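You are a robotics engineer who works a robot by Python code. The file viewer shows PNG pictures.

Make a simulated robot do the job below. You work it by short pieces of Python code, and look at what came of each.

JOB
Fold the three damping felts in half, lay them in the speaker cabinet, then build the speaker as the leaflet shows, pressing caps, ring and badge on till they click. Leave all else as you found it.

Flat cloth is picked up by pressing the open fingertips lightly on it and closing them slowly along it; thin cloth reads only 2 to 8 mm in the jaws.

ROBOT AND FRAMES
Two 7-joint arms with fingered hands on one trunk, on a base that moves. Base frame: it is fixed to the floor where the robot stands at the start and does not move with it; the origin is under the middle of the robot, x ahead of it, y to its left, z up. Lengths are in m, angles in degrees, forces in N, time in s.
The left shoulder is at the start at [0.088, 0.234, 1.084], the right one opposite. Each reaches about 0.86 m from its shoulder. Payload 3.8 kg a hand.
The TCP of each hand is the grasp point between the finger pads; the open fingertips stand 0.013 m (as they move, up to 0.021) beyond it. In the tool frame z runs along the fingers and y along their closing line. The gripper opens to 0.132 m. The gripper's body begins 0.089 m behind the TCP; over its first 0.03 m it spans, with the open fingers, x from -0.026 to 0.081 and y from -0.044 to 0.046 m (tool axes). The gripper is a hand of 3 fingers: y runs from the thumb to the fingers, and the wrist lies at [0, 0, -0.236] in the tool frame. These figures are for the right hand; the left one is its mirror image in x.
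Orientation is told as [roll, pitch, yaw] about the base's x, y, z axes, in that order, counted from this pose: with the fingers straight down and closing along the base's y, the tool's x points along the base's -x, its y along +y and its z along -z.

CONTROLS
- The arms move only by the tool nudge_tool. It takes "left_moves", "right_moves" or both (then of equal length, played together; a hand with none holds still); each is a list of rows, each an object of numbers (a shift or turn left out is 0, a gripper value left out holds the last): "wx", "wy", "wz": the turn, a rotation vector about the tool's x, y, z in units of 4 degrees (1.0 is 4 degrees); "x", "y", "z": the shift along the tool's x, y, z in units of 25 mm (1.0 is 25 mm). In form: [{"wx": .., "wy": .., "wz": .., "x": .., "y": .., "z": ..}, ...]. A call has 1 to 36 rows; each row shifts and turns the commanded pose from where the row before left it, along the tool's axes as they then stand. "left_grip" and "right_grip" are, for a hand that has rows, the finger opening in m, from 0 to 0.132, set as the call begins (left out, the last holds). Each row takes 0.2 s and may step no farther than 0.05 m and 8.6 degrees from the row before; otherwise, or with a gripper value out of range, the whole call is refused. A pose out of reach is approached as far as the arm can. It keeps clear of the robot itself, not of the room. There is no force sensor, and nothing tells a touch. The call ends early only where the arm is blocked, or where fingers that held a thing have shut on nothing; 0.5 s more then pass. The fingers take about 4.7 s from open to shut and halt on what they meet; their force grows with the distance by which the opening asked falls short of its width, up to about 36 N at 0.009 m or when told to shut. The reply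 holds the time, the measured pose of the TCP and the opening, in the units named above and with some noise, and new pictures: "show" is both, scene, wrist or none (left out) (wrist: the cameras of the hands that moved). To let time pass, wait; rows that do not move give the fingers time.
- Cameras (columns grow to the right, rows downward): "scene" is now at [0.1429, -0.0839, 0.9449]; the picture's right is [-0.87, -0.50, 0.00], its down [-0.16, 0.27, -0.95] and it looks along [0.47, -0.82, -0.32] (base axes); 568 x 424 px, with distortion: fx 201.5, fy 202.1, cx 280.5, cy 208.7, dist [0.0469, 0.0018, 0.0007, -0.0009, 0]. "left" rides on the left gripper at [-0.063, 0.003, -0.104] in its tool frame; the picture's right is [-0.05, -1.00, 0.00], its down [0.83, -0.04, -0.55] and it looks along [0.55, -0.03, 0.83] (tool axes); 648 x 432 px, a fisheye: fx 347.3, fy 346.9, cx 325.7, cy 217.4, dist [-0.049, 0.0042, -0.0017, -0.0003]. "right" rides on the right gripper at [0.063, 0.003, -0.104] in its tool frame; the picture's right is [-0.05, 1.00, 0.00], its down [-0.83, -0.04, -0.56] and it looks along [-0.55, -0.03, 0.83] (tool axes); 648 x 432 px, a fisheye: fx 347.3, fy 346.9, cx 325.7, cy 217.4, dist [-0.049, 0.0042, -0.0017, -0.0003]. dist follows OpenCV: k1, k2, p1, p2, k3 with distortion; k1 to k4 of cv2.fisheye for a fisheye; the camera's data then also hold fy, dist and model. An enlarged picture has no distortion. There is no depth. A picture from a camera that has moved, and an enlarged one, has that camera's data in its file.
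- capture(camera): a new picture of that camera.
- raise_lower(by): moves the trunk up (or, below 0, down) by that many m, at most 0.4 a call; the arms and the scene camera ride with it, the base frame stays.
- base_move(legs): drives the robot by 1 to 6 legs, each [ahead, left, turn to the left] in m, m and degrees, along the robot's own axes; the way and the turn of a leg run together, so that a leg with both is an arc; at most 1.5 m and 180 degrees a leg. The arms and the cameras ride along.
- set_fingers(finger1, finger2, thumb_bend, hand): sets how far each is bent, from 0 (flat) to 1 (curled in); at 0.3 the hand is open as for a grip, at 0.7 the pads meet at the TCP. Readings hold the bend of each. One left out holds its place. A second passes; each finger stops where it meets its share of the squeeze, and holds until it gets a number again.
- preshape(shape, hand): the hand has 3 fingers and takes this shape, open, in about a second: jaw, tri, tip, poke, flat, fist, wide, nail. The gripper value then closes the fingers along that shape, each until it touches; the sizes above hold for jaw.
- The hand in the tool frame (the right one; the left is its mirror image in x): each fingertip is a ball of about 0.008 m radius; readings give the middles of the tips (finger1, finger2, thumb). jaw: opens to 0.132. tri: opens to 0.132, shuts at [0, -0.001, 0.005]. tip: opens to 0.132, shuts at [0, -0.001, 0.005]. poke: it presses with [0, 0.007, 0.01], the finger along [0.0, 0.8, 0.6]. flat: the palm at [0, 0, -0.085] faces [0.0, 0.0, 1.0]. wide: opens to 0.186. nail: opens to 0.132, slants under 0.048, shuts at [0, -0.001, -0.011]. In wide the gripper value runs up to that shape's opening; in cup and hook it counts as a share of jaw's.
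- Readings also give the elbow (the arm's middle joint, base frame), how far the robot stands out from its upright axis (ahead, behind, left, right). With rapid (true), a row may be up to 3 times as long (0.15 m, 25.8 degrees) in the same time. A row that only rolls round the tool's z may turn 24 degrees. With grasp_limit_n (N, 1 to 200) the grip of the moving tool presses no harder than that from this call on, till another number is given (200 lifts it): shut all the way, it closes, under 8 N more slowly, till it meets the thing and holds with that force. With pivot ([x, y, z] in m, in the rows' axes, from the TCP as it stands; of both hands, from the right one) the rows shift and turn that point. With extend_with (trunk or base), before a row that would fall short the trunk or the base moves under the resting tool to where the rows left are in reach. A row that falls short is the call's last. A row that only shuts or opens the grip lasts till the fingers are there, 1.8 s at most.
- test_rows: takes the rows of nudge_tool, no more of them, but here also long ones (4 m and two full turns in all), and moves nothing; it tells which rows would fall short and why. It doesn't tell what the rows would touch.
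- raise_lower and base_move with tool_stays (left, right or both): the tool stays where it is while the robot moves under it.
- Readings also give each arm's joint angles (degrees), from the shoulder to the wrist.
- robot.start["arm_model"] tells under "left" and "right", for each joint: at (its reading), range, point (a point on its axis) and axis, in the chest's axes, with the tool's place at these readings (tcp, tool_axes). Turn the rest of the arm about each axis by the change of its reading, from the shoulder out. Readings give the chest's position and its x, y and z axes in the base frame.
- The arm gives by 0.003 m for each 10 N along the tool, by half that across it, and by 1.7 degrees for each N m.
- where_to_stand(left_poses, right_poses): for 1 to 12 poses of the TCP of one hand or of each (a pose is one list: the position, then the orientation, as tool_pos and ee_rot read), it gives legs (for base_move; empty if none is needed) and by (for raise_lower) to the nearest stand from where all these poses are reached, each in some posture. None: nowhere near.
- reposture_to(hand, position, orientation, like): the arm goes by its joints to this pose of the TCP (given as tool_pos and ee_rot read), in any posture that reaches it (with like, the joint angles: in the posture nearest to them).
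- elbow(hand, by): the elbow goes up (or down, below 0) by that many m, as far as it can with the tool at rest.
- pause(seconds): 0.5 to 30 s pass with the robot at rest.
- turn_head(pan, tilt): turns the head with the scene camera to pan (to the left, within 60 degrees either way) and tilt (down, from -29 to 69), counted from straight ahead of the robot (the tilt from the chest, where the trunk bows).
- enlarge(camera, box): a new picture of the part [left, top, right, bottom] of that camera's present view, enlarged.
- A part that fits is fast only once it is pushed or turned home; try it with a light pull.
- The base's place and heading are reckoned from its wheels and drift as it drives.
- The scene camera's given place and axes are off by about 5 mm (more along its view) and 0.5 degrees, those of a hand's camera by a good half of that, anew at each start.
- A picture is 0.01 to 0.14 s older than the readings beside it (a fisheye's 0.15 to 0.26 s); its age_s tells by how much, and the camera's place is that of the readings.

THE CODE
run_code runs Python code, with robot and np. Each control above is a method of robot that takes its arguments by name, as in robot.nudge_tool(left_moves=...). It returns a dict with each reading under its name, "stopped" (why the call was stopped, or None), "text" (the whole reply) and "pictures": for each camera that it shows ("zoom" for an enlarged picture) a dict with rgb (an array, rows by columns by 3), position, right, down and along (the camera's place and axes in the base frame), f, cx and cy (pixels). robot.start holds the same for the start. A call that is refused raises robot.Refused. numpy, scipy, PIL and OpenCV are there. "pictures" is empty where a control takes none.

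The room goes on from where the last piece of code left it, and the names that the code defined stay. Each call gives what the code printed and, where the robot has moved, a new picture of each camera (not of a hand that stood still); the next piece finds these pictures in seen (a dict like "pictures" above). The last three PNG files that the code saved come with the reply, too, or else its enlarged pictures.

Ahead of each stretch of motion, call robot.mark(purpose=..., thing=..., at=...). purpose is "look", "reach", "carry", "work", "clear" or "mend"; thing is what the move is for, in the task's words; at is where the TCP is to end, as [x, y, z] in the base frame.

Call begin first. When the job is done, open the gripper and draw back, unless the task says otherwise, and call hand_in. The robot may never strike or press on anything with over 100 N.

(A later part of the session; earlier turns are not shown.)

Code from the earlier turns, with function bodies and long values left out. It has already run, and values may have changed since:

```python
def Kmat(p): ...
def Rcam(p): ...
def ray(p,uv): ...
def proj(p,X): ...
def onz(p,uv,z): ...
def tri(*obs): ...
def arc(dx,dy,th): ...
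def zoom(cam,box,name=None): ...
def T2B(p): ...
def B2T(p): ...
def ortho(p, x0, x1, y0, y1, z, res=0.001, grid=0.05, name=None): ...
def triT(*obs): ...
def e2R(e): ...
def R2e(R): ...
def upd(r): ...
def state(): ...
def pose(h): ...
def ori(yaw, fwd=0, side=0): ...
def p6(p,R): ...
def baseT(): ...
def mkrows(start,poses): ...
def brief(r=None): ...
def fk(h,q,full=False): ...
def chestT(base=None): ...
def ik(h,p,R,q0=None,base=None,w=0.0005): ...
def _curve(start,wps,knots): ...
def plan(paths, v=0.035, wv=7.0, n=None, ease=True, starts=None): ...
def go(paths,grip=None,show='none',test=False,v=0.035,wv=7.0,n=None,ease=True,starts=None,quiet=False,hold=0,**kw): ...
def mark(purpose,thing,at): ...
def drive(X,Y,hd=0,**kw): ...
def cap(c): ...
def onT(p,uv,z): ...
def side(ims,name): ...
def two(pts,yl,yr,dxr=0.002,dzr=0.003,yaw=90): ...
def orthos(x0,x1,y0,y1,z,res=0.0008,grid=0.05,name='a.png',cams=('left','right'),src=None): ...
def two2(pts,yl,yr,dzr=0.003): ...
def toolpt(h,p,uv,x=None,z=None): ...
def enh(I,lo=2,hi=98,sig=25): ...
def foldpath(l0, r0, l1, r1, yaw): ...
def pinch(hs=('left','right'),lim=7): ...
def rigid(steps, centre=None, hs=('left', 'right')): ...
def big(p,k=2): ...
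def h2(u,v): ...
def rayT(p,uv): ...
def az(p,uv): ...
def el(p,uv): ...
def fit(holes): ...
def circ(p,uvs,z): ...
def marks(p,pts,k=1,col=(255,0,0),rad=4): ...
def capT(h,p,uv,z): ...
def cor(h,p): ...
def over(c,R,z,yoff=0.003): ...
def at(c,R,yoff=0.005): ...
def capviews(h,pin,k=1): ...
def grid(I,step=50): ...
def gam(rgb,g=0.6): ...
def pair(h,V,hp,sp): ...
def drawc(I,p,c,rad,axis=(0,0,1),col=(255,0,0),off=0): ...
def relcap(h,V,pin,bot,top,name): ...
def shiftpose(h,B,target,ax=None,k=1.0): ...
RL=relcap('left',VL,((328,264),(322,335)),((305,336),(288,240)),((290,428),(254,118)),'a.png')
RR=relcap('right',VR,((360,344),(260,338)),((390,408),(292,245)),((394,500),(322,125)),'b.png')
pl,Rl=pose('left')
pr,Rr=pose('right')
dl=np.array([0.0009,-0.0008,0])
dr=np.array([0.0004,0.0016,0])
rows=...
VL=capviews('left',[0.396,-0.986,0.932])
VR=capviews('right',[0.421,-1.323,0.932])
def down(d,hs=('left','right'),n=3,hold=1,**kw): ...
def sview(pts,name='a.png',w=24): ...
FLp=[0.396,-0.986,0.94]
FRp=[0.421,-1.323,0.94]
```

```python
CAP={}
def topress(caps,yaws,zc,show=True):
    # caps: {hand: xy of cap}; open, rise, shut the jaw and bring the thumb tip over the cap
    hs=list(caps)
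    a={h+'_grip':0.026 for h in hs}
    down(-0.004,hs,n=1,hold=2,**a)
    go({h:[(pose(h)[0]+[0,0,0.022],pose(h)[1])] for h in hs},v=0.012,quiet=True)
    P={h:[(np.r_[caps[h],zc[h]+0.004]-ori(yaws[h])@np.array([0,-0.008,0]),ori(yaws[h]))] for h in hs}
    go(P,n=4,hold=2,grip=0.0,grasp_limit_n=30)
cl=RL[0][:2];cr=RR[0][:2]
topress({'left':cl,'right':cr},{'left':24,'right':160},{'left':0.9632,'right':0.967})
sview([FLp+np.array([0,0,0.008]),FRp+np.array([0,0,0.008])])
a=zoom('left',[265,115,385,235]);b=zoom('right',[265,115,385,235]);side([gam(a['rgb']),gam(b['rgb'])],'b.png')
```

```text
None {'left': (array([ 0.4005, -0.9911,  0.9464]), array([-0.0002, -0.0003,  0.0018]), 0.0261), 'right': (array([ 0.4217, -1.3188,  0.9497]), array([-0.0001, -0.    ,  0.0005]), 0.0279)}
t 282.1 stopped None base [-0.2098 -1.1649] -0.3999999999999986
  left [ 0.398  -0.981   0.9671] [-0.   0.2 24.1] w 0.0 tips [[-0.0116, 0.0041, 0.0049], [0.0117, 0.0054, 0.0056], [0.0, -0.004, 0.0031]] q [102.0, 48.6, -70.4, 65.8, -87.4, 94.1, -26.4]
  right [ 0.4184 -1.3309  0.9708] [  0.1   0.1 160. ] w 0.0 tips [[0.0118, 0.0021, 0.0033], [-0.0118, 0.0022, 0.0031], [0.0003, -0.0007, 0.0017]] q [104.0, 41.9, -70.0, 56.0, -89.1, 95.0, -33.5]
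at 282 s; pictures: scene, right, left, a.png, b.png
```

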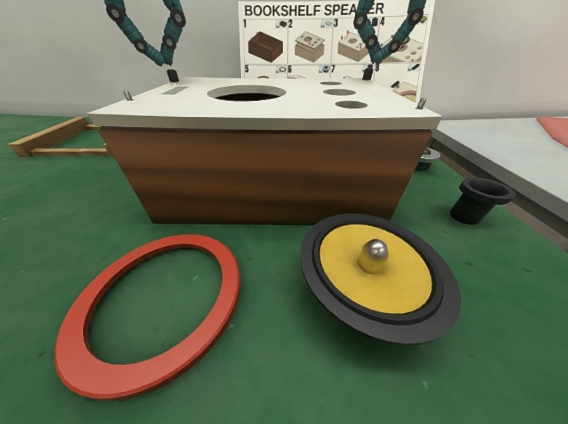

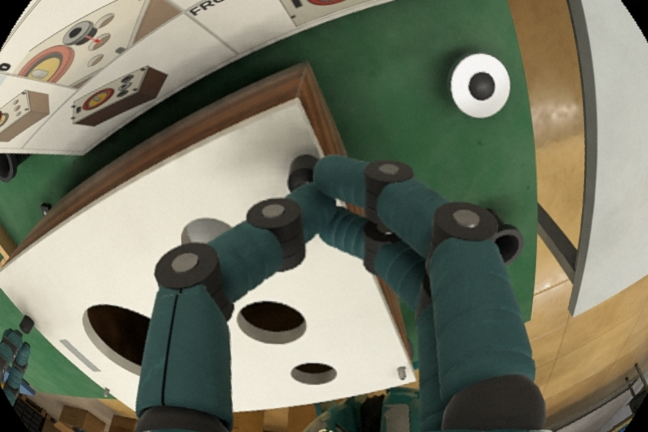

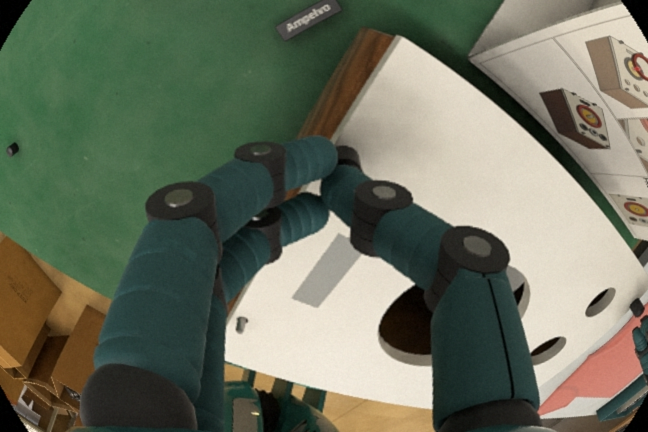

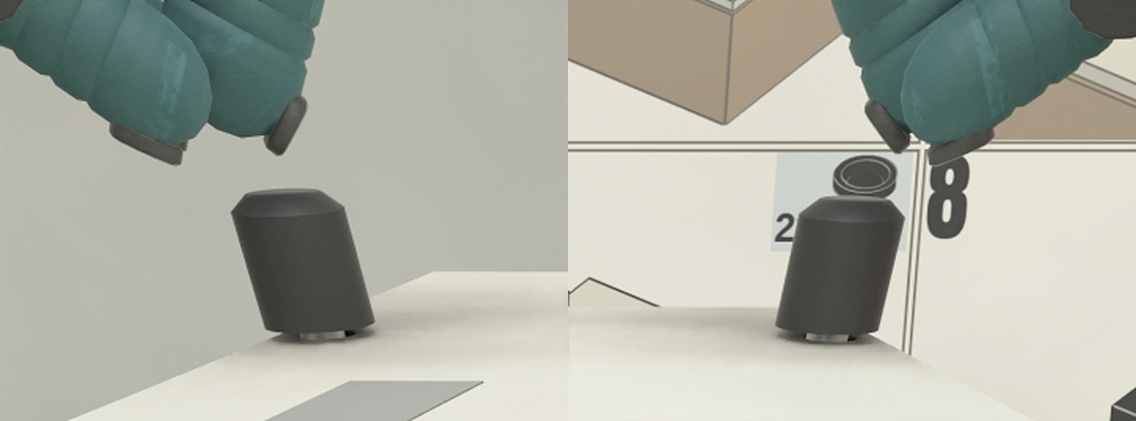

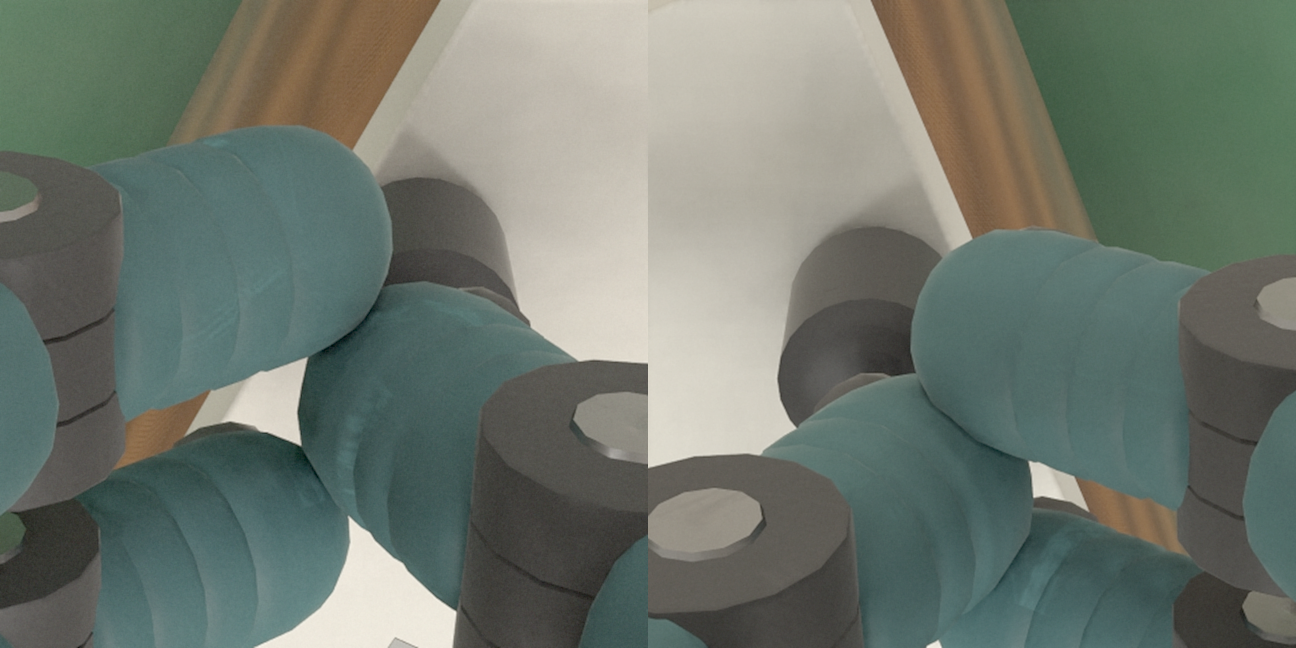

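```python
r=upd(robot.nudge_tool(left_moves=[dict(x=0.1,z=0.08)],right_moves=[dict(y=-0.17,z=0.1)]))
r=down({'left':0.0023+0.0085,'right':0.003+0.0085},n=5,hold=1)
brief();sview([FLp+np.array([0,0,0.008]),FRp+np.array([0,0,0.008])])
```

```text
None {'left': (array([ 0.3945, -0.9815,  0.9544]), array([-0.0016,  0.0005, -0.0109]), 0.0), 'right': (array([ 0.4202, -1.3258,  0.9618]), array([ 0.0003,  0.002 , -0.0062]), 0.0)}
t 284.6 stopped None base [-0.2098 -1.1649] -0.29999999999999716
  left [ 0.3945 -0.9815  0.9544] [ 0.   0.1 24.1] w 0.0 tips [[-0.0125, 0.0015, 0.0031], [0.0117, 0.0032, 0.0032], [0.0003, 0.0007, -0.0008]] q [100.7, 48.7, -70.6, 67.1, -87.9, 92.9, -25.6]
  right [ 0.4202 -1.3258  0.9618] [ -0.1   0.3 160. ] w 0.0 tips [[0.0124, 0.0006, 0.0023], [-0.0119, -0.0004, 0.0018], [-0.0003, 0.0008, -0.0016]] q [103.3, 41.0, -70.2, 55.3, -89.6, 93.9, -33.6]
at 285 s; pictures: scene, right, left, a.png
```

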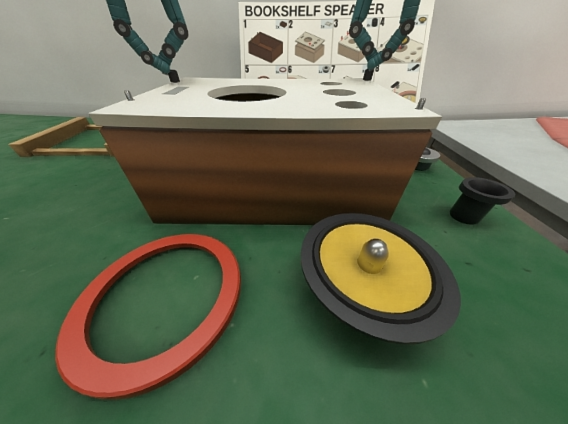

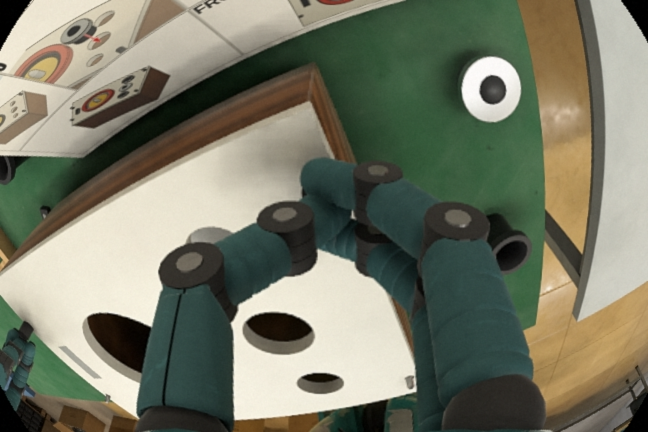

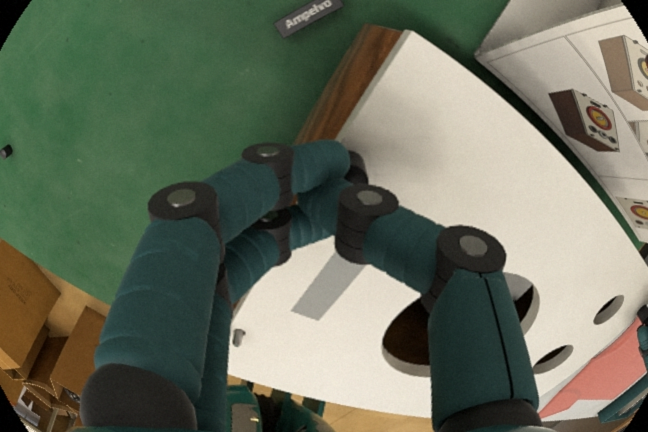

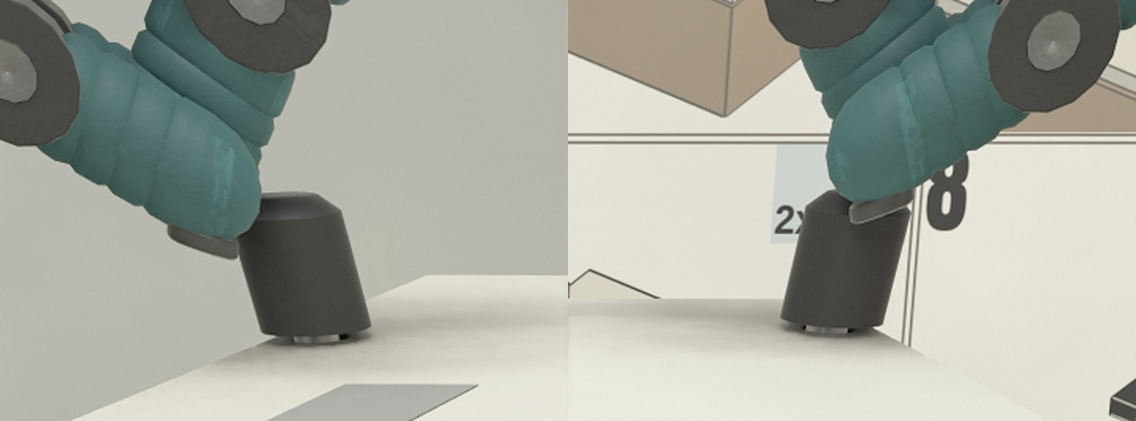

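```python
import inspect
print(state())
```

```text
{'stopped': None, 'text': "time: 284.6\nleft_tool_pos: [0.4396, -1.4865, 0.9544]\nleft_ee_rot: [0.0, 0.1, 5.0]\nleft_gripper_width: 0.0\nleft_shape: jaw\nleft_bend: [0.73, 0.73, 0.76]\nleft_fingertips: [[-0.0125, 0.0015, 0.0031], [0.0117, 0.0032, 0.0032], [0.0003, 0.0007, -0.0008]]\nleft_joint angles: [100.7, 48.7, -70.6, 67.1, -87.9, 92.9, -25.6]\nleft_elbow: [0.264, -1.2459, 1.174]\nright_tool_pos: [0.3512, -1.8203, 0.9618]\nright_ee_rot: [-0.1, 0.3, 140.9]\nright_gripper_width: 0.0\nright_shape: jaw\nright_bend: [0.74, 0.74, 0.77]\nright_fingertips: [[0.0124, 0.0006, 0.0023], [-0.0119, -0.0004, 0.0018], [-0.0003, 0.0008, -0.0016]]\nright_joint angles: [103.3, 41.0, -70.2, 55.3, -89.6, 93.9, -33.6]\nright_elbow: [0.0591, -1.8809, 1.1761]\nleft joints allow a turn about the tool's z of: [140.0, -200.0]\nright joints allow a turn about the tool's z of: [200.0, -130.0]\ntrunk travel left (down, up): [-0.442, 0.04]\nrobot x, y, heading: [-0.1914, -1.4621, -19.4]\nstands out: [0.71, 0.28, 0.42, 0.38]\nchest position: [-0.1793, -1.4684, 1.1466]\nchest axes: [[0.9044, -0.3141, -0.2887], [0.328, 0.9447, -0.0002], [0.2728, -0.0945, 0.9574]]\nhead pan, tilt: [0.1, 40.0]", 'time': 284.6, 'left_tool_pos': [0.4396, -1.4865, 0.9544], 'left_ee_rot': [0.0, 0.1, 5.0], 'left_gripper_width': 0.0, 'left_shape': 'jaw', 'left_bend': [0.73, 0.73, 0.76], 'left_fingertips': [[-0.0125, 0.0015, 0.0031], [0.0117, 0.0032, 0.0032], [0.0003, 0.0007, -0.0008]], 'left_joint angles': [100.7, 48.7, -70.6, 67.1, -87.9, 92.9, -25.6], 'left_elbow': [0.264, -1.2459, 1.174], 'right_tool_pos': [0.3512, -1.8203, 0.9618], 'right_ee_rot': [-0.1, 0.3, 140.9], 'right_gripper_width': 0.0, 'right_shape': 'jaw', 'right_bend': [0.74, 0.74, 0.77], 'right_fingertips':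 [[0.0124, 0.0006, 0.0023], [-0.0119, -0.0004, 0.0018], [-0.0003, 0.0008, -0.0016]], 'right_joint angles': [103.3, 41.0, -70.2, 55.3, -89.6, 93.9, -33.6], 'right_elbow': [0.0591, -1.8809, 1.1761], "left joints allow a turn about the tool's z of": [140.0, -200.0], "right joints allow a turn about the tool's z of": [200.0, -130.0], 'trunk travel left (down, up)': [-0.442, 0.04], 'robot x, y, heading': [-0.1914, -1.4621, -19.4], 'stands out': [0.71, 0.28, 0.42, 0.38], 'chest position': [-0.1793, -1.4684, 1.1466], 'chest axes': [[0.9044, -0.3141, -0.2887], [0.328, 0.9447, -0.0002], [0.2728, -0.0945, 0.9574]], 'head pan, tilt': [0.1, 40.0], 'pictures': {}}
at 285 s; pictures: none, as the robot has not moved
```

```python
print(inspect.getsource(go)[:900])
s=cap('scene'); l=cap('left'); r_=cap('right')
side([big(s,2)],'s.png'); side([l['rgb'],r_['rgb']],'h.png')
sview([FLp,FRp],'a.png',w=30)
print(FLp,FRp)
```

```text
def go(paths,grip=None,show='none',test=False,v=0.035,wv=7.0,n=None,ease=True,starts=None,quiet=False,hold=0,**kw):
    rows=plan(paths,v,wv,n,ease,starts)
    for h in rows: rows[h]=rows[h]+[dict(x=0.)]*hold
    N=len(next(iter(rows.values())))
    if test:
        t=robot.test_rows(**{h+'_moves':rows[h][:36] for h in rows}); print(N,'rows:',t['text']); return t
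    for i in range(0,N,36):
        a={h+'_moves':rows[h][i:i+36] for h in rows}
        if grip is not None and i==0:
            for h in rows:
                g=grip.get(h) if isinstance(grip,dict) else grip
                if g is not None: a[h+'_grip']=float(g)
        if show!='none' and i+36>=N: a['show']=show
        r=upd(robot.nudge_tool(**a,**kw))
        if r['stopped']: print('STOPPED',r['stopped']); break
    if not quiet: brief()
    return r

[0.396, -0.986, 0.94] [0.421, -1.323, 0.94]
at 285 s; pictures: s.png, h.png, a.png
```

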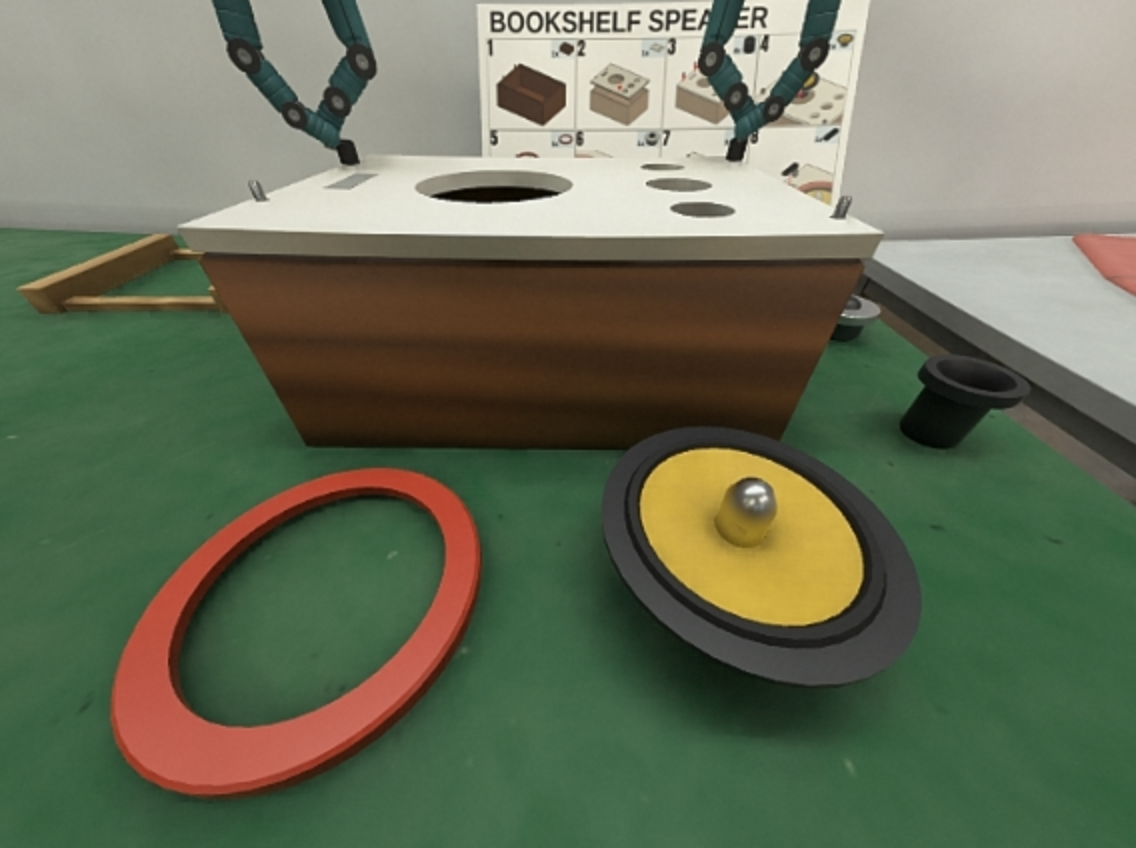

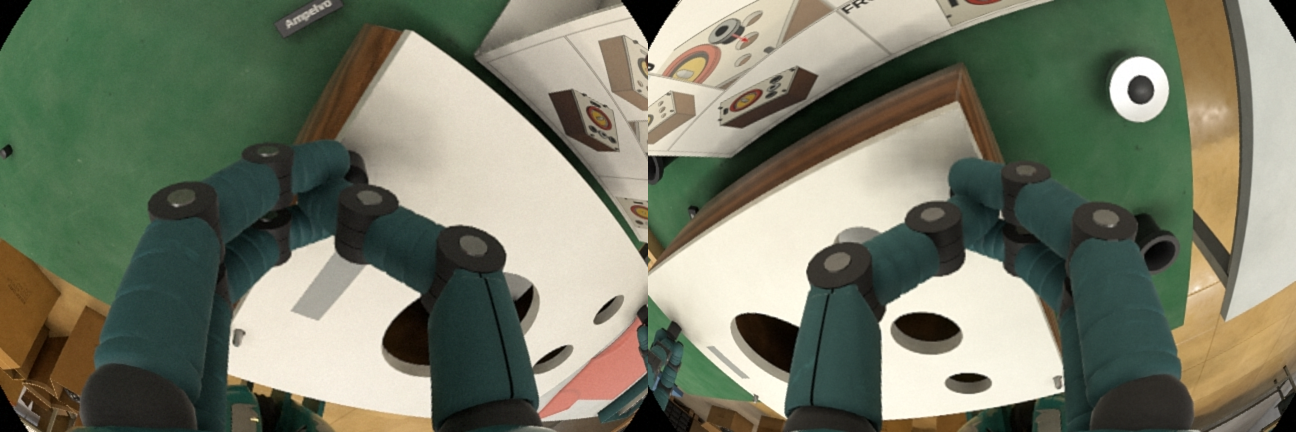

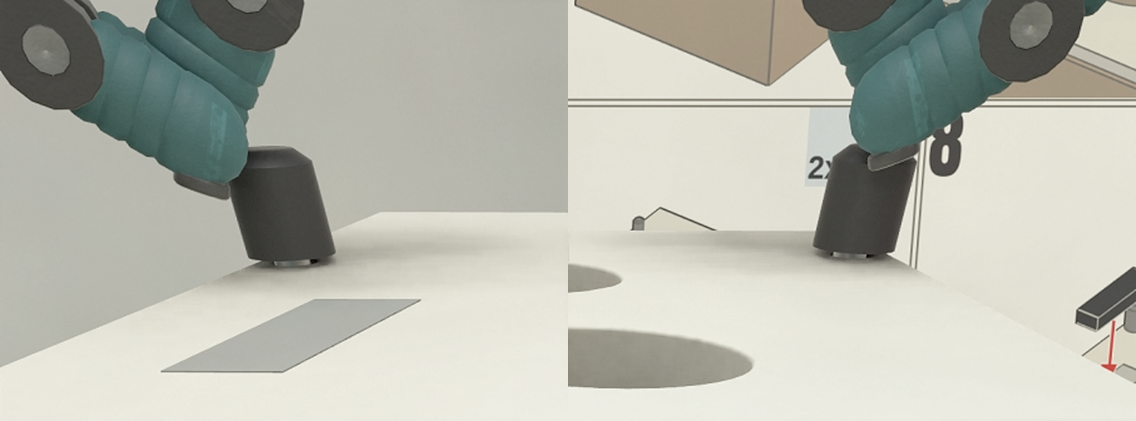

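```python
print(RL[0],RR[0])
capL=np.array([0.4009,-0.9878]);capR=np.array([0.421,-1.3232])
def thumbover(c,R,z,ty=-0.040): 
    q=np.r_[c[:2],0]-R@np.array([0,ty,0]); return (np.array([q[0],q[1],z]),R)
PL=thumbover(capL,ori(24),0.977);PR=thumbover(capR,ori(160),0.981)
pl,Rl=pose('left');pr,Rr=pose('right')
P={'left':[(pl+[0,0,0.016],Rl),PL],'right':[(pr+[0,0,0.016],Rr),PR]}
go(P,test=True,n=10)
mark('work','caps',PL[0])
go(P,n=10,hold=2,grip=0.064,grasp_limit_n=200)
sview([FLp+np.array([0,0,0.012]),FRp+np.array([0,0,0.012])],'a.png',w=30)
```

```text
[ 0.4009 -0.9878  0.9313] [ 0.421  -1.3232  0.932 ]
10 rows: every row is in reach
left fingertips at the last pose, as now bent (base frame): [[0.453, -1.452, 0.973], [0.429, -1.453, 0.973], [0.441, -1.454, 0.977]]
right fingertips at the last pose, as now bent (base frame): [[0.336, -1.858, 0.973], [0.318, -1.843, 0.974], [0.326, -1.851, 0.976]]
t 287.2 stopped None base [-0.2098 -1.1649] -0.3999999999999986
  left [ 0.3858 -0.9514  0.9763] [-0.1  0.2 24.1] w 0.0651 tips [[-0.0115, 0.0418, 0.0056], [0.0126, 0.0401, 0.0054], [-0.0003, -0.0419, 0.0042]] q [101.0, 54.0, -69.4, 70.8, -86.5, 94.9, -26.7]
  right [ 0.4066 -1.362   0.9754] [ -0.2  -0.4 160. ] w 0.0636 tips [[0.0125, 0.0408, 0.0048], [-0.0117, 0.0396, 0.0044], [0.0002, -0.0419, 0.0047]] q [102.3, 47.8, -69.1, 62.0, -88.0, 95.6, -33.5]
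at 287 s; pictures: scene, right, left, a.png
```

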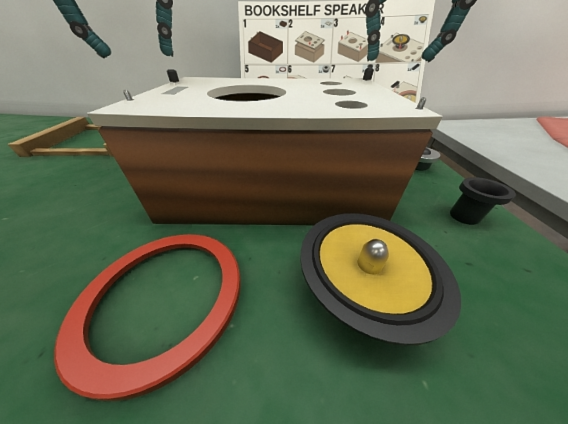

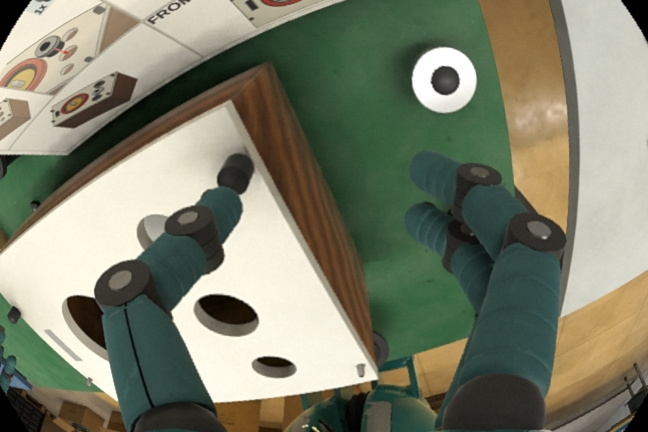

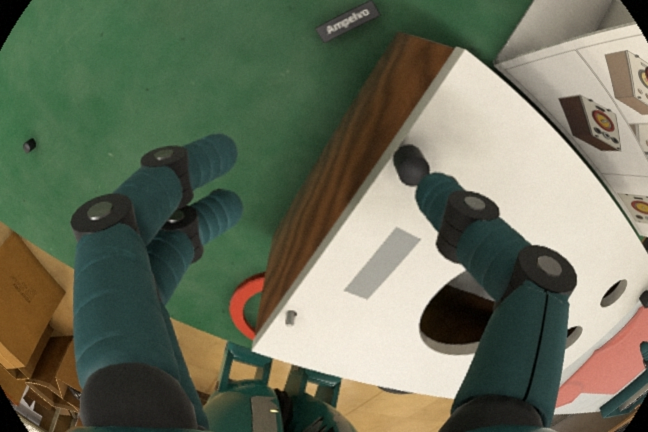

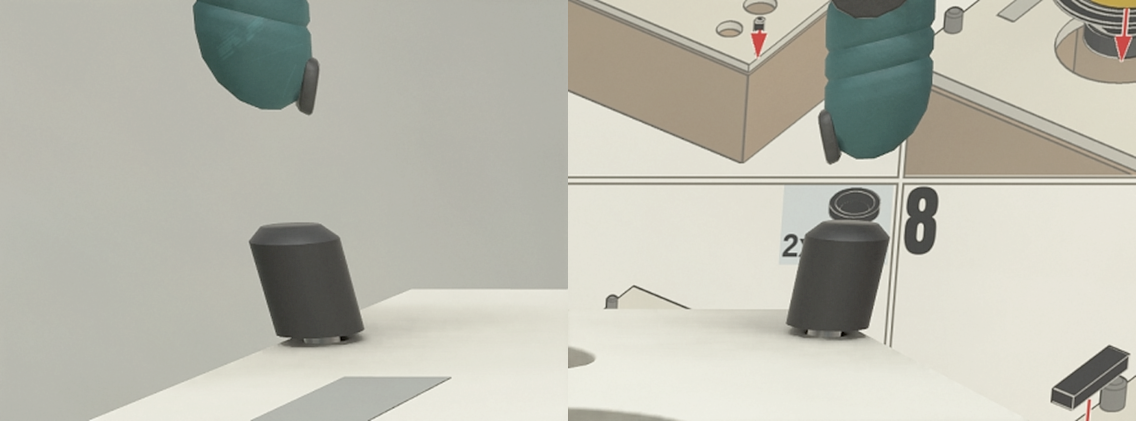

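```python
CMD={}
def shift(dv,n=3,hold=1,**kw):
    # dv: {hand: shift in T}; shifts the commanded pose
    a={}
    for h,d in dv.items():
        p,R=pose(h); v=R.T@(np.array(d,float)/n)/0.025
        a[h+'_moves']=[dict(x=float(v[0]),y=float(v[1]),z=float(v[2]))]*n+[dict(z=0)]*hold
    p0={h:pose(h)[0] for h in dv}
    r=upd(robot.nudge_tool(**a,**kw))
    print('stopped',r['stopped'])
    for h in dv:
        p,R=pose(h); print(' ',h,p,'moved',(p-p0[h]).round(4),R2e(R).round(1),'w',r[h+'_gripper_width'],np.array(r[h+'_fingertips']).round(4).tolist())
    return r
mark('work','caps',[0.384,-0.9495,0.952])
shift({'left':[-0.0015,0.0015,-0.0245],'right':[0,0,-0.017]},n=6,hold=1)
sview([FLp+np.array([0,0,0.005]),FRp+np.array([0,0,0.005])],'a.png',w=30)
```

```text
stopped None
  left [ 0.385  -0.9516  0.9572] moved [-0.0008 -0.0002 -0.0191] [-1.   0.  24.1] w 0.0651 [[-0.0115, 0.0418, 0.0056], [0.0126, 0.0401, 0.0054], [-0.0003, -0.0419, 0.0042]]
  right [ 0.4064 -1.3608  0.9628] moved [-0.0002  0.0012 -0.0126] [ -1.   -0.2 160. ] w 0.0645 [[0.0125, 0.0408, 0.0048], [-0.0117, 0.0396, 0.0044], [-0.0008, -0.0427, 0.0043]]
at 290 s; pictures: scene, right, left, a.png
```

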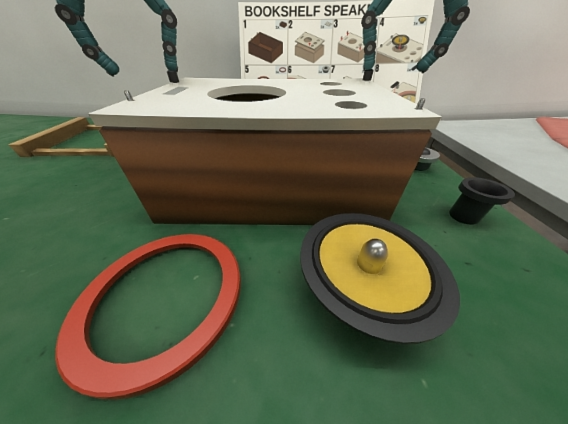

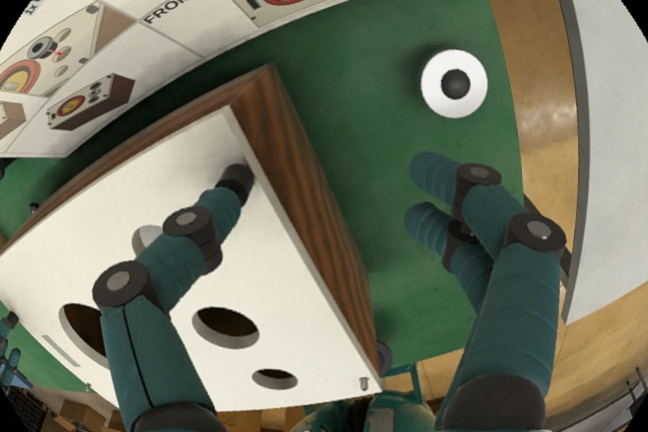

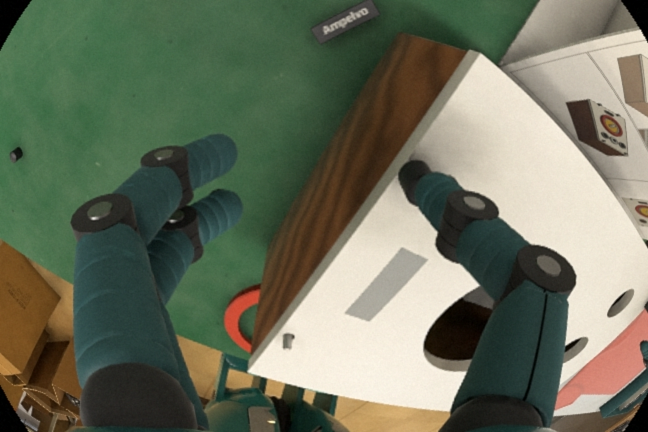

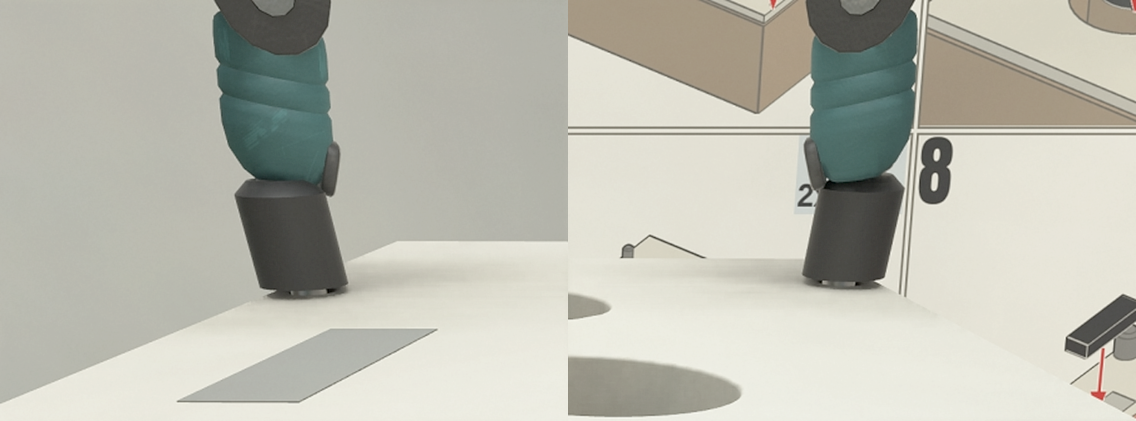

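```python
brief()
shift({'left':[0,0,-0.006],'right':[0,0,-0.007]},n=3,hold=1)
def gapview(pts,name='a.png',w=12):
    sc=cap('scene');ims=[]
    for pt in pts:
        u,v=proj(sc,T2B(pt))[0]; ims.append(gam(zoom('scene',[u-w,v-w*0.75,u+w,v+w*0.75])['rgb'],0.6))
    side(ims,name)
gapview([np.array(FLp)+[0,0,0.002],np.array(FRp)+[0,0,0.002]],w=18)
```

```text
t 288.9 stopped None base [-0.2098 -1.1649] -0.3999999999999986
  left [ 0.385  -0.9516  0.9572] [-1.   0.  24.1] w 0.0651 tips [[-0.0115, 0.0418, 0.0056], [0.0126, 0.0401, 0.0054], [-0.0003, -0.0419, 0.0042]] q [98.8, 54.3, -69.5, 72.1, -87.2, 92.2, -26.5]
  right [ 0.4064 -1.3608  0.9628] [ -1.   -0.2 160. ] w 0.0645 tips [[0.0125, 0.0408, 0.0048], [-0.0117, 0.0396, 0.0044], [-0.0008, -0.0427, 0.0043]] q [100.9, 47.8, -69.1, 62.6, -88.3, 93.7, -33.4]
stopped None
  left [ 0.3859 -0.9522  0.9552] moved [ 0.001  -0.0006 -0.002 ] [-1.8 -0.3 24.2] w 0.0648 [[-0.0115, 0.0418, 0.0056], [0.0126, 0.0401, 0.0054], [-0.0006, -0.0407, 0.0039]]
  right [ 0.4073 -1.3588  0.9609] moved [ 0.0009  0.002  -0.0019] [ -1.8   0.  160.1] w 0.063 [[0.0125, 0.0408, 0.0048], [-0.0117, 0.0396, 0.0044], [0.0004, -0.0404, 0.0035]]
at 295 s; pictures: scene, a.png
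```

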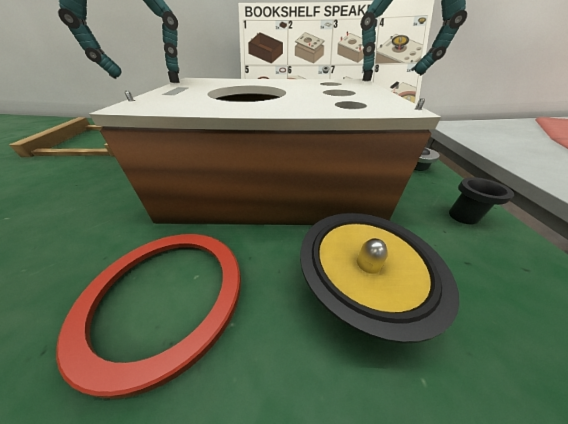

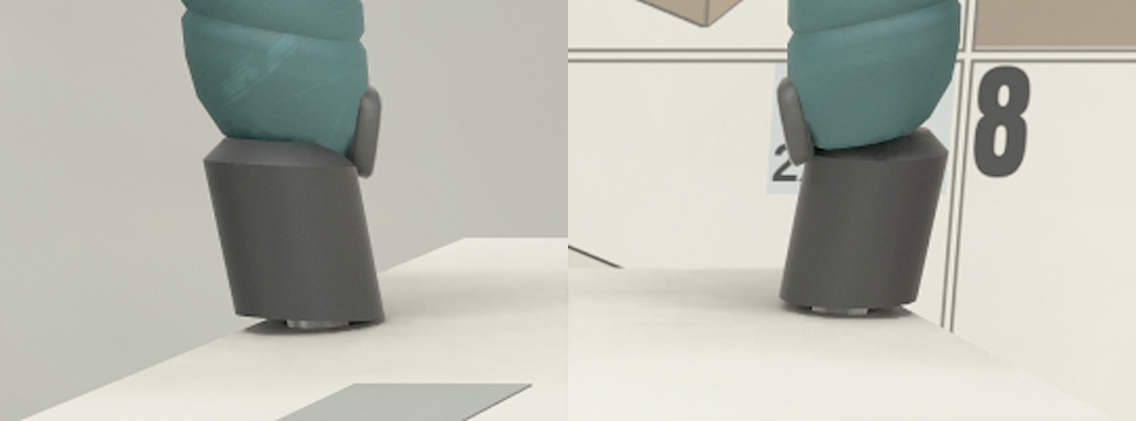

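```python
yl=pose('left')[1][:,1]*[1,1,0];yr=pose('right')[1][:,1]*[1,1,0]
shift({'left':yl*0.003+[0,0,-0.0045],'right':yr*0.003+[0,0,-0.0045]},n=3,hold=1)
gapview([np.array(FLp)+[0,0,0.002],np.array(FRp)+[0,0,0.002]],w=18)
side([zoom('left',[370,130,480,230])['rgb'],zoom('right',[175,135,285,235])['rgb']],'h.png')
```

```text
stopped None
  left [ 0.3852 -0.9508  0.9544] moved [-0.0007  0.0014 -0.0008] [-2.3 -0.5 24.2] w 0.0657 [[-0.0115, 0.0418, 0.0056], [0.0126, 0.0401, 0.0054], [-0.0004, -0.042, 0.003]]
  right [ 0.4059 -1.3615  0.9599] moved [-0.0014 -0.0027 -0.001 ] [ -2.2   0.3 159.9] w 0.0657 [[0.0125, 0.0408, 0.0048], [-0.0117, 0.0396, 0.0044], [-0.0001, -0.0426, 0.0043]]
at 300 s; pictures: scene, a.png, h.png
```

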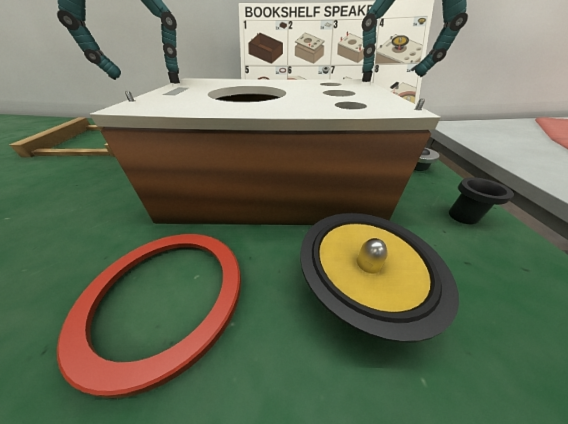

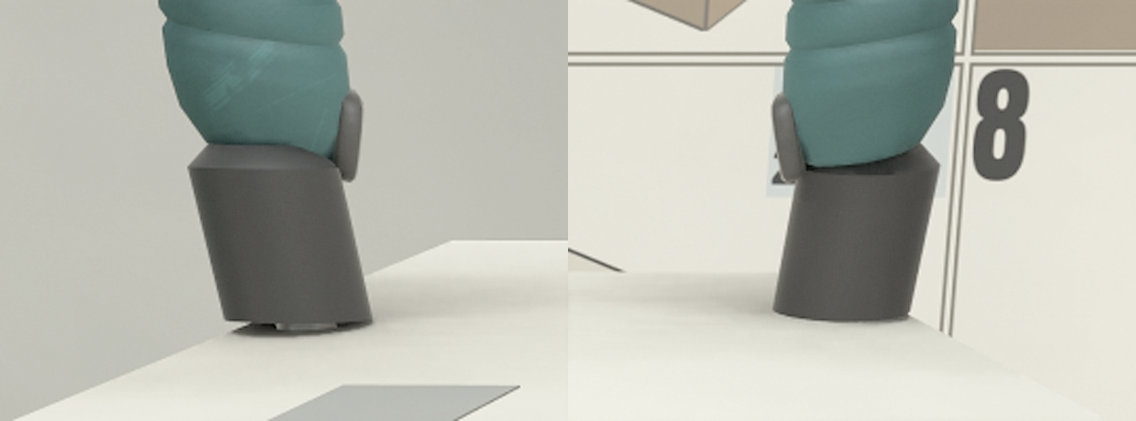

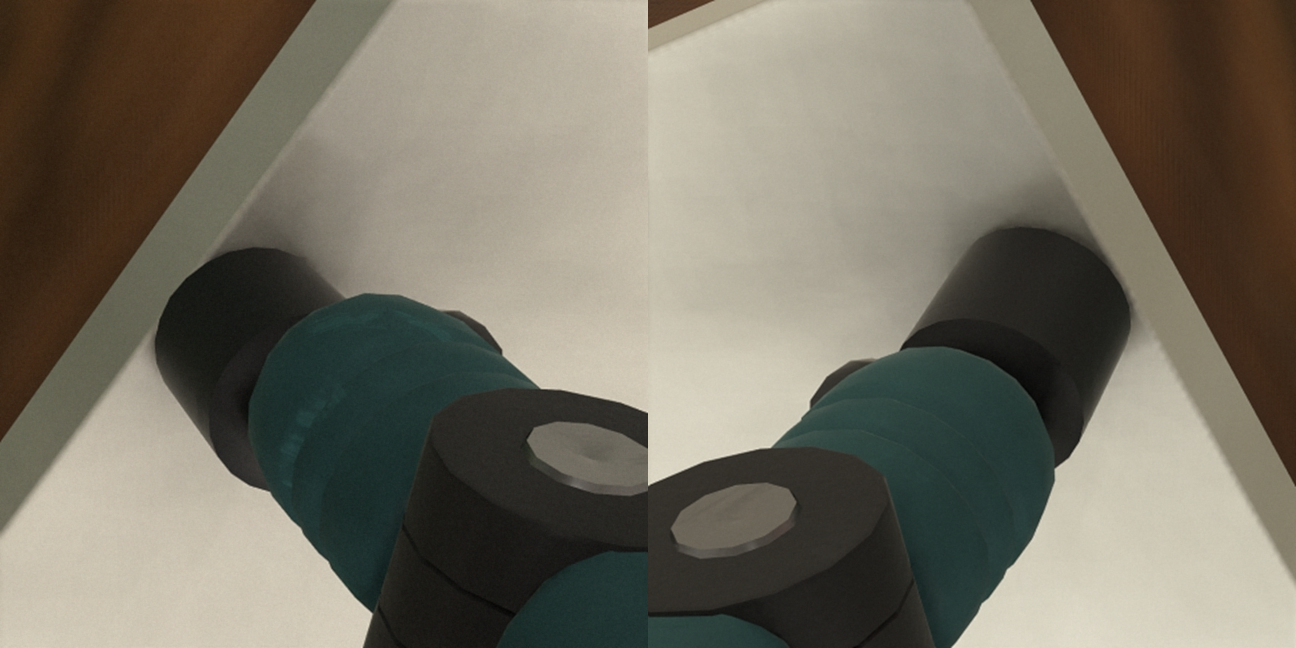

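```python
shift({'left':yl*0.002+[0,0,-0.004],'right':[0,0,0.022]},n=4,hold=1)
gapview([np.array(FLp)+[0,0,0.002],np.array(FRp)+[0,0,0.002]],w=18)
```

```text
stopped None
  left [ 0.3858 -0.9511  0.954 ] moved [ 0.0005 -0.0003 -0.0004] [-2.8 -0.5 24.1] w 0.0648 [[-0.0115, 0.0418, 0.0056], [0.0126, 0.0401, 0.0054], [0.0007, -0.0414, 0.0041]]
  right [ 0.4056 -1.3641  0.9692] moved [-0.0003 -0.0025  0.0093] [ -0.1  -0.1 159.7] w 0.0636 [[0.0125, 0.0408, 0.0048], [-0.0117, 0.0396, 0.0044], [0.0, -0.0413, 0.0042]]
at 302 s; pictures: scene, right, a.png
```

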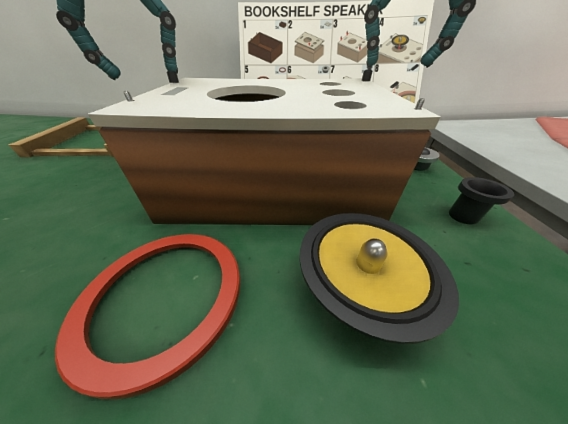

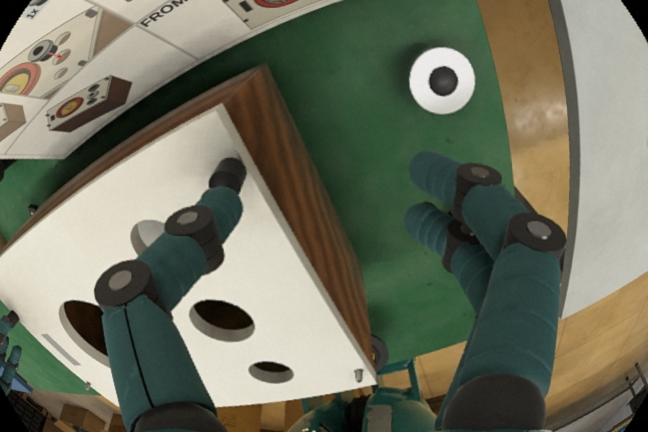

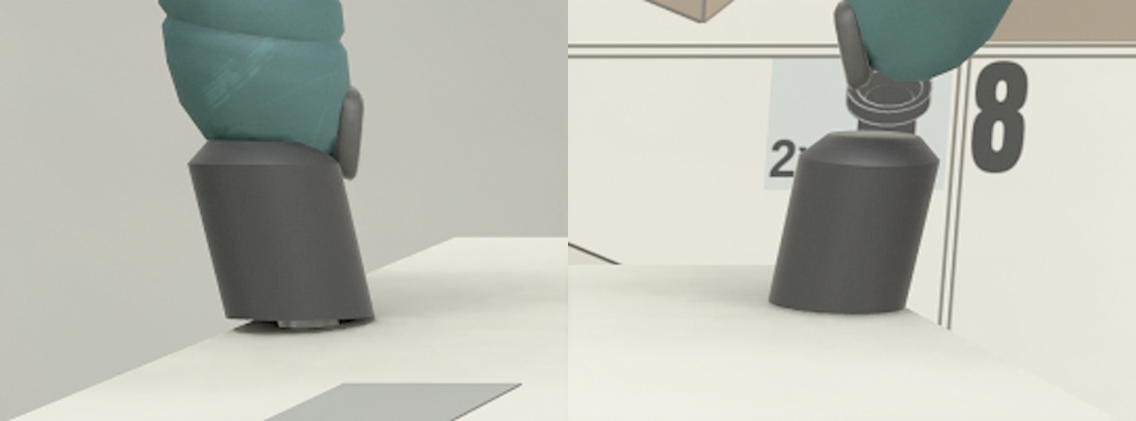

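```python
mark('work','caps',[0.383,-0.947,0.960])
shift({'left':-yl*0.0015+[0,0,0.0235]},n=4,hold=1)
sc=cap('scene');u,v=proj(sc,T2B(np.array(FLp)+[0,0,0.008]))[0]
Zs=zoom('scene',[u-18,v-13.5,u+18,v+13.5]);Zh=zoom('left',[370,130,480,230])
side([gam(Zs['rgb'],0.6),gam(Zh['rgb'],0.6)],'a.png')
```

```text
stopped None
  left [ 0.3847 -0.9482  0.961 ] moved [-0.0011  0.0029  0.007 ] [-0.1  0.1 24.1] w 0.0645 [[-0.0115, 0.0418, 0.0056], [0.0126, 0.0401, 0.0054], [0.0007, -0.0414, 0.0041]]
at 304 s; pictures: scene, left, a.png
```

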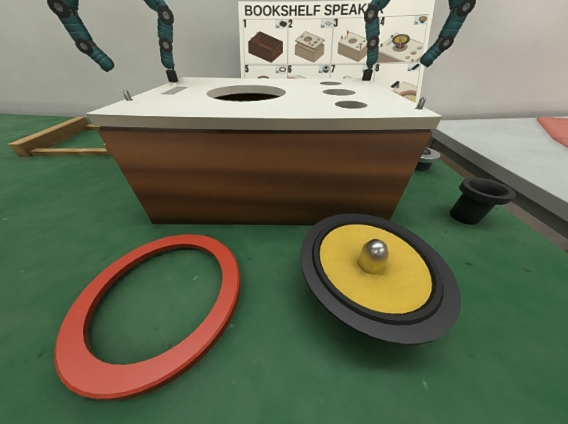

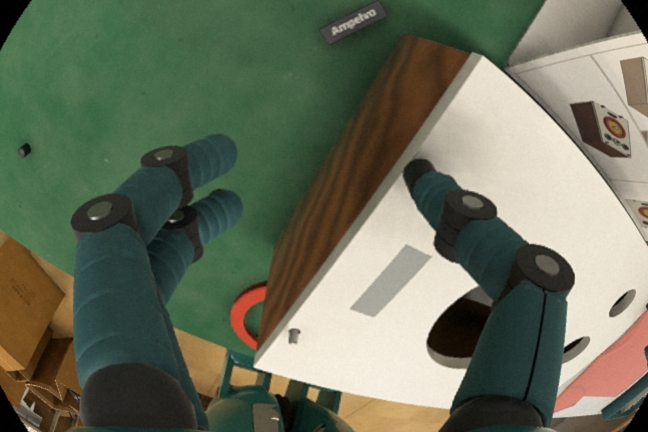

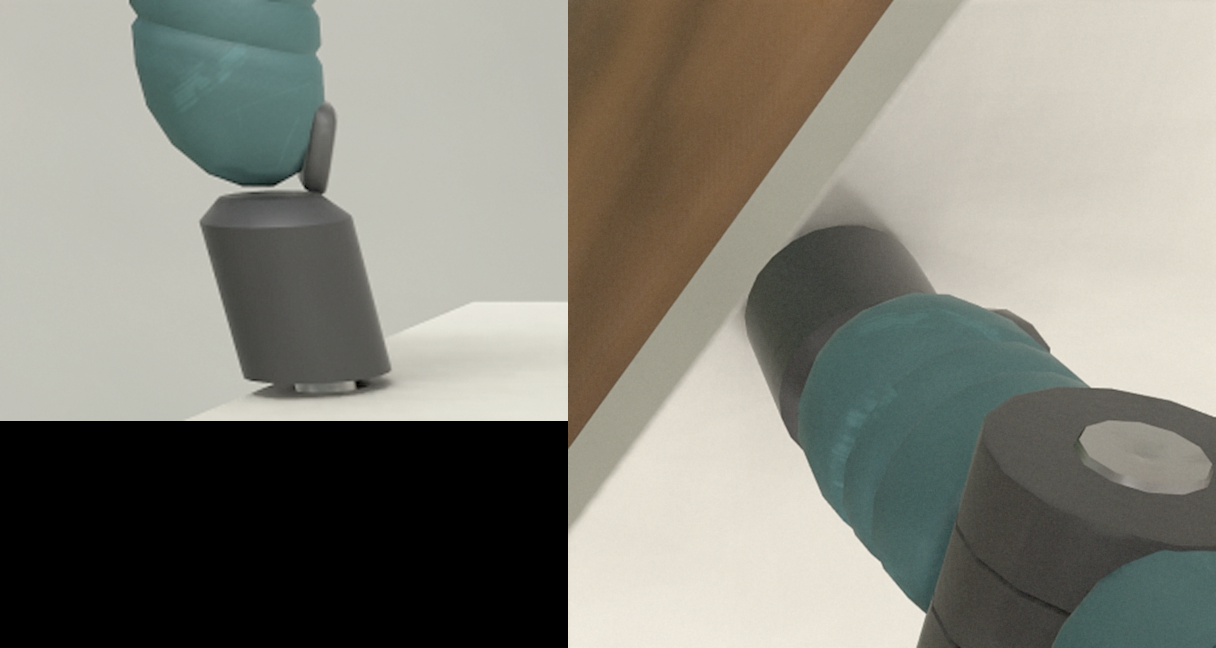

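```python
mark('work','caps',[0.384,-0.947,0.955])
shift({'left':yl*0.0017},n=1,hold=1)
shift({'left':yl*0.002+[0,0,-0.019]},n=6,hold=1)
gapview([np.array(FLp)+[0,0,0.004],np.array(FRp)+[0,0,0.002]],w=18)
```

```text
stopped None
  left [ 0.3837 -0.9474  0.9605] moved [-0.0009  0.0008 -0.0005] [-0.3  0.1 24.1] w 0.0651 [[-0.0115, 0.0418, 0.0056], [0.0126, 0.0401, 0.0054], [-0.0005, -0.0427, 0.0036]]
stopped None
  left [ 0.3842 -0.9488  0.9566] moved [ 0.0005 -0.0014 -0.0039] [-3.  -0.3 24. ] w 0.0654 [[-0.0115, 0.0418, 0.0056], [0.0126, 0.0401, 0.0054], [-0.0005, -0.0427, 0.0036]]
at 306 s; pictures: scene, left, a.png
```

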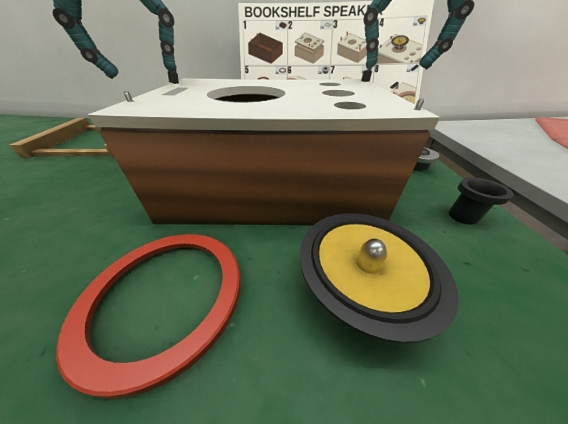

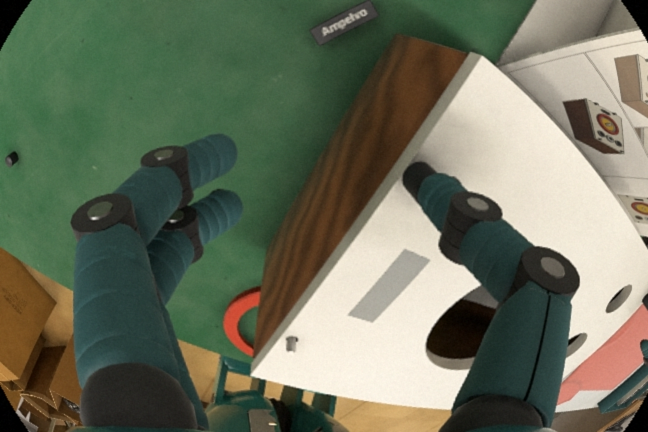

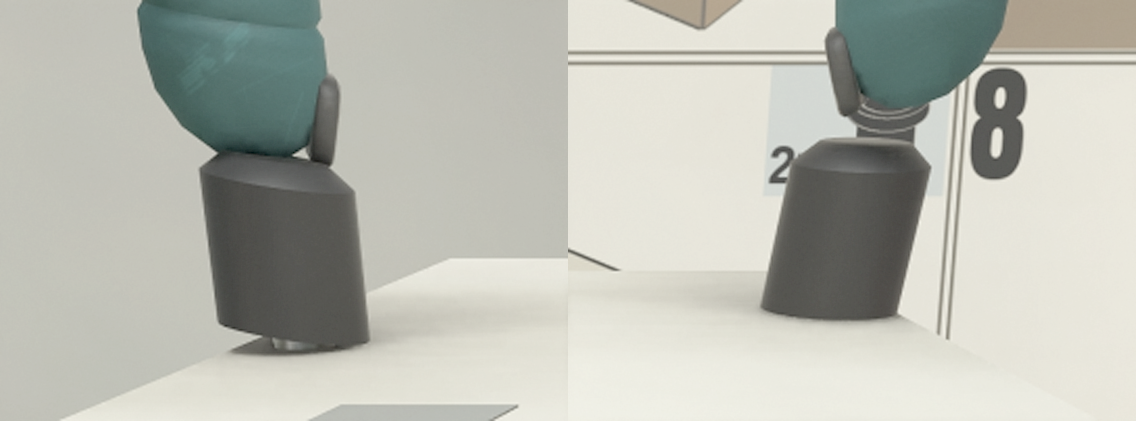

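```python
shift({'left':yl*0.0035},n=3,hold=1)
gapview([np.array(FLp)+[0,0,0.004],np.array(FRp)+[0,0,0.002]],w=18)
```

```text
stopped None
  left [ 0.3837 -0.9469  0.9567] moved [-0.0006  0.0019  0.0001] [-3.3 -0.2 24. ] w 0.0669 [[-0.0115, 0.0418, 0.0056], [0.0126, 0.0401, 0.0054], [0.0003, -0.0433, 0.0041]]
at 307 s; pictures: scene, a.png
```

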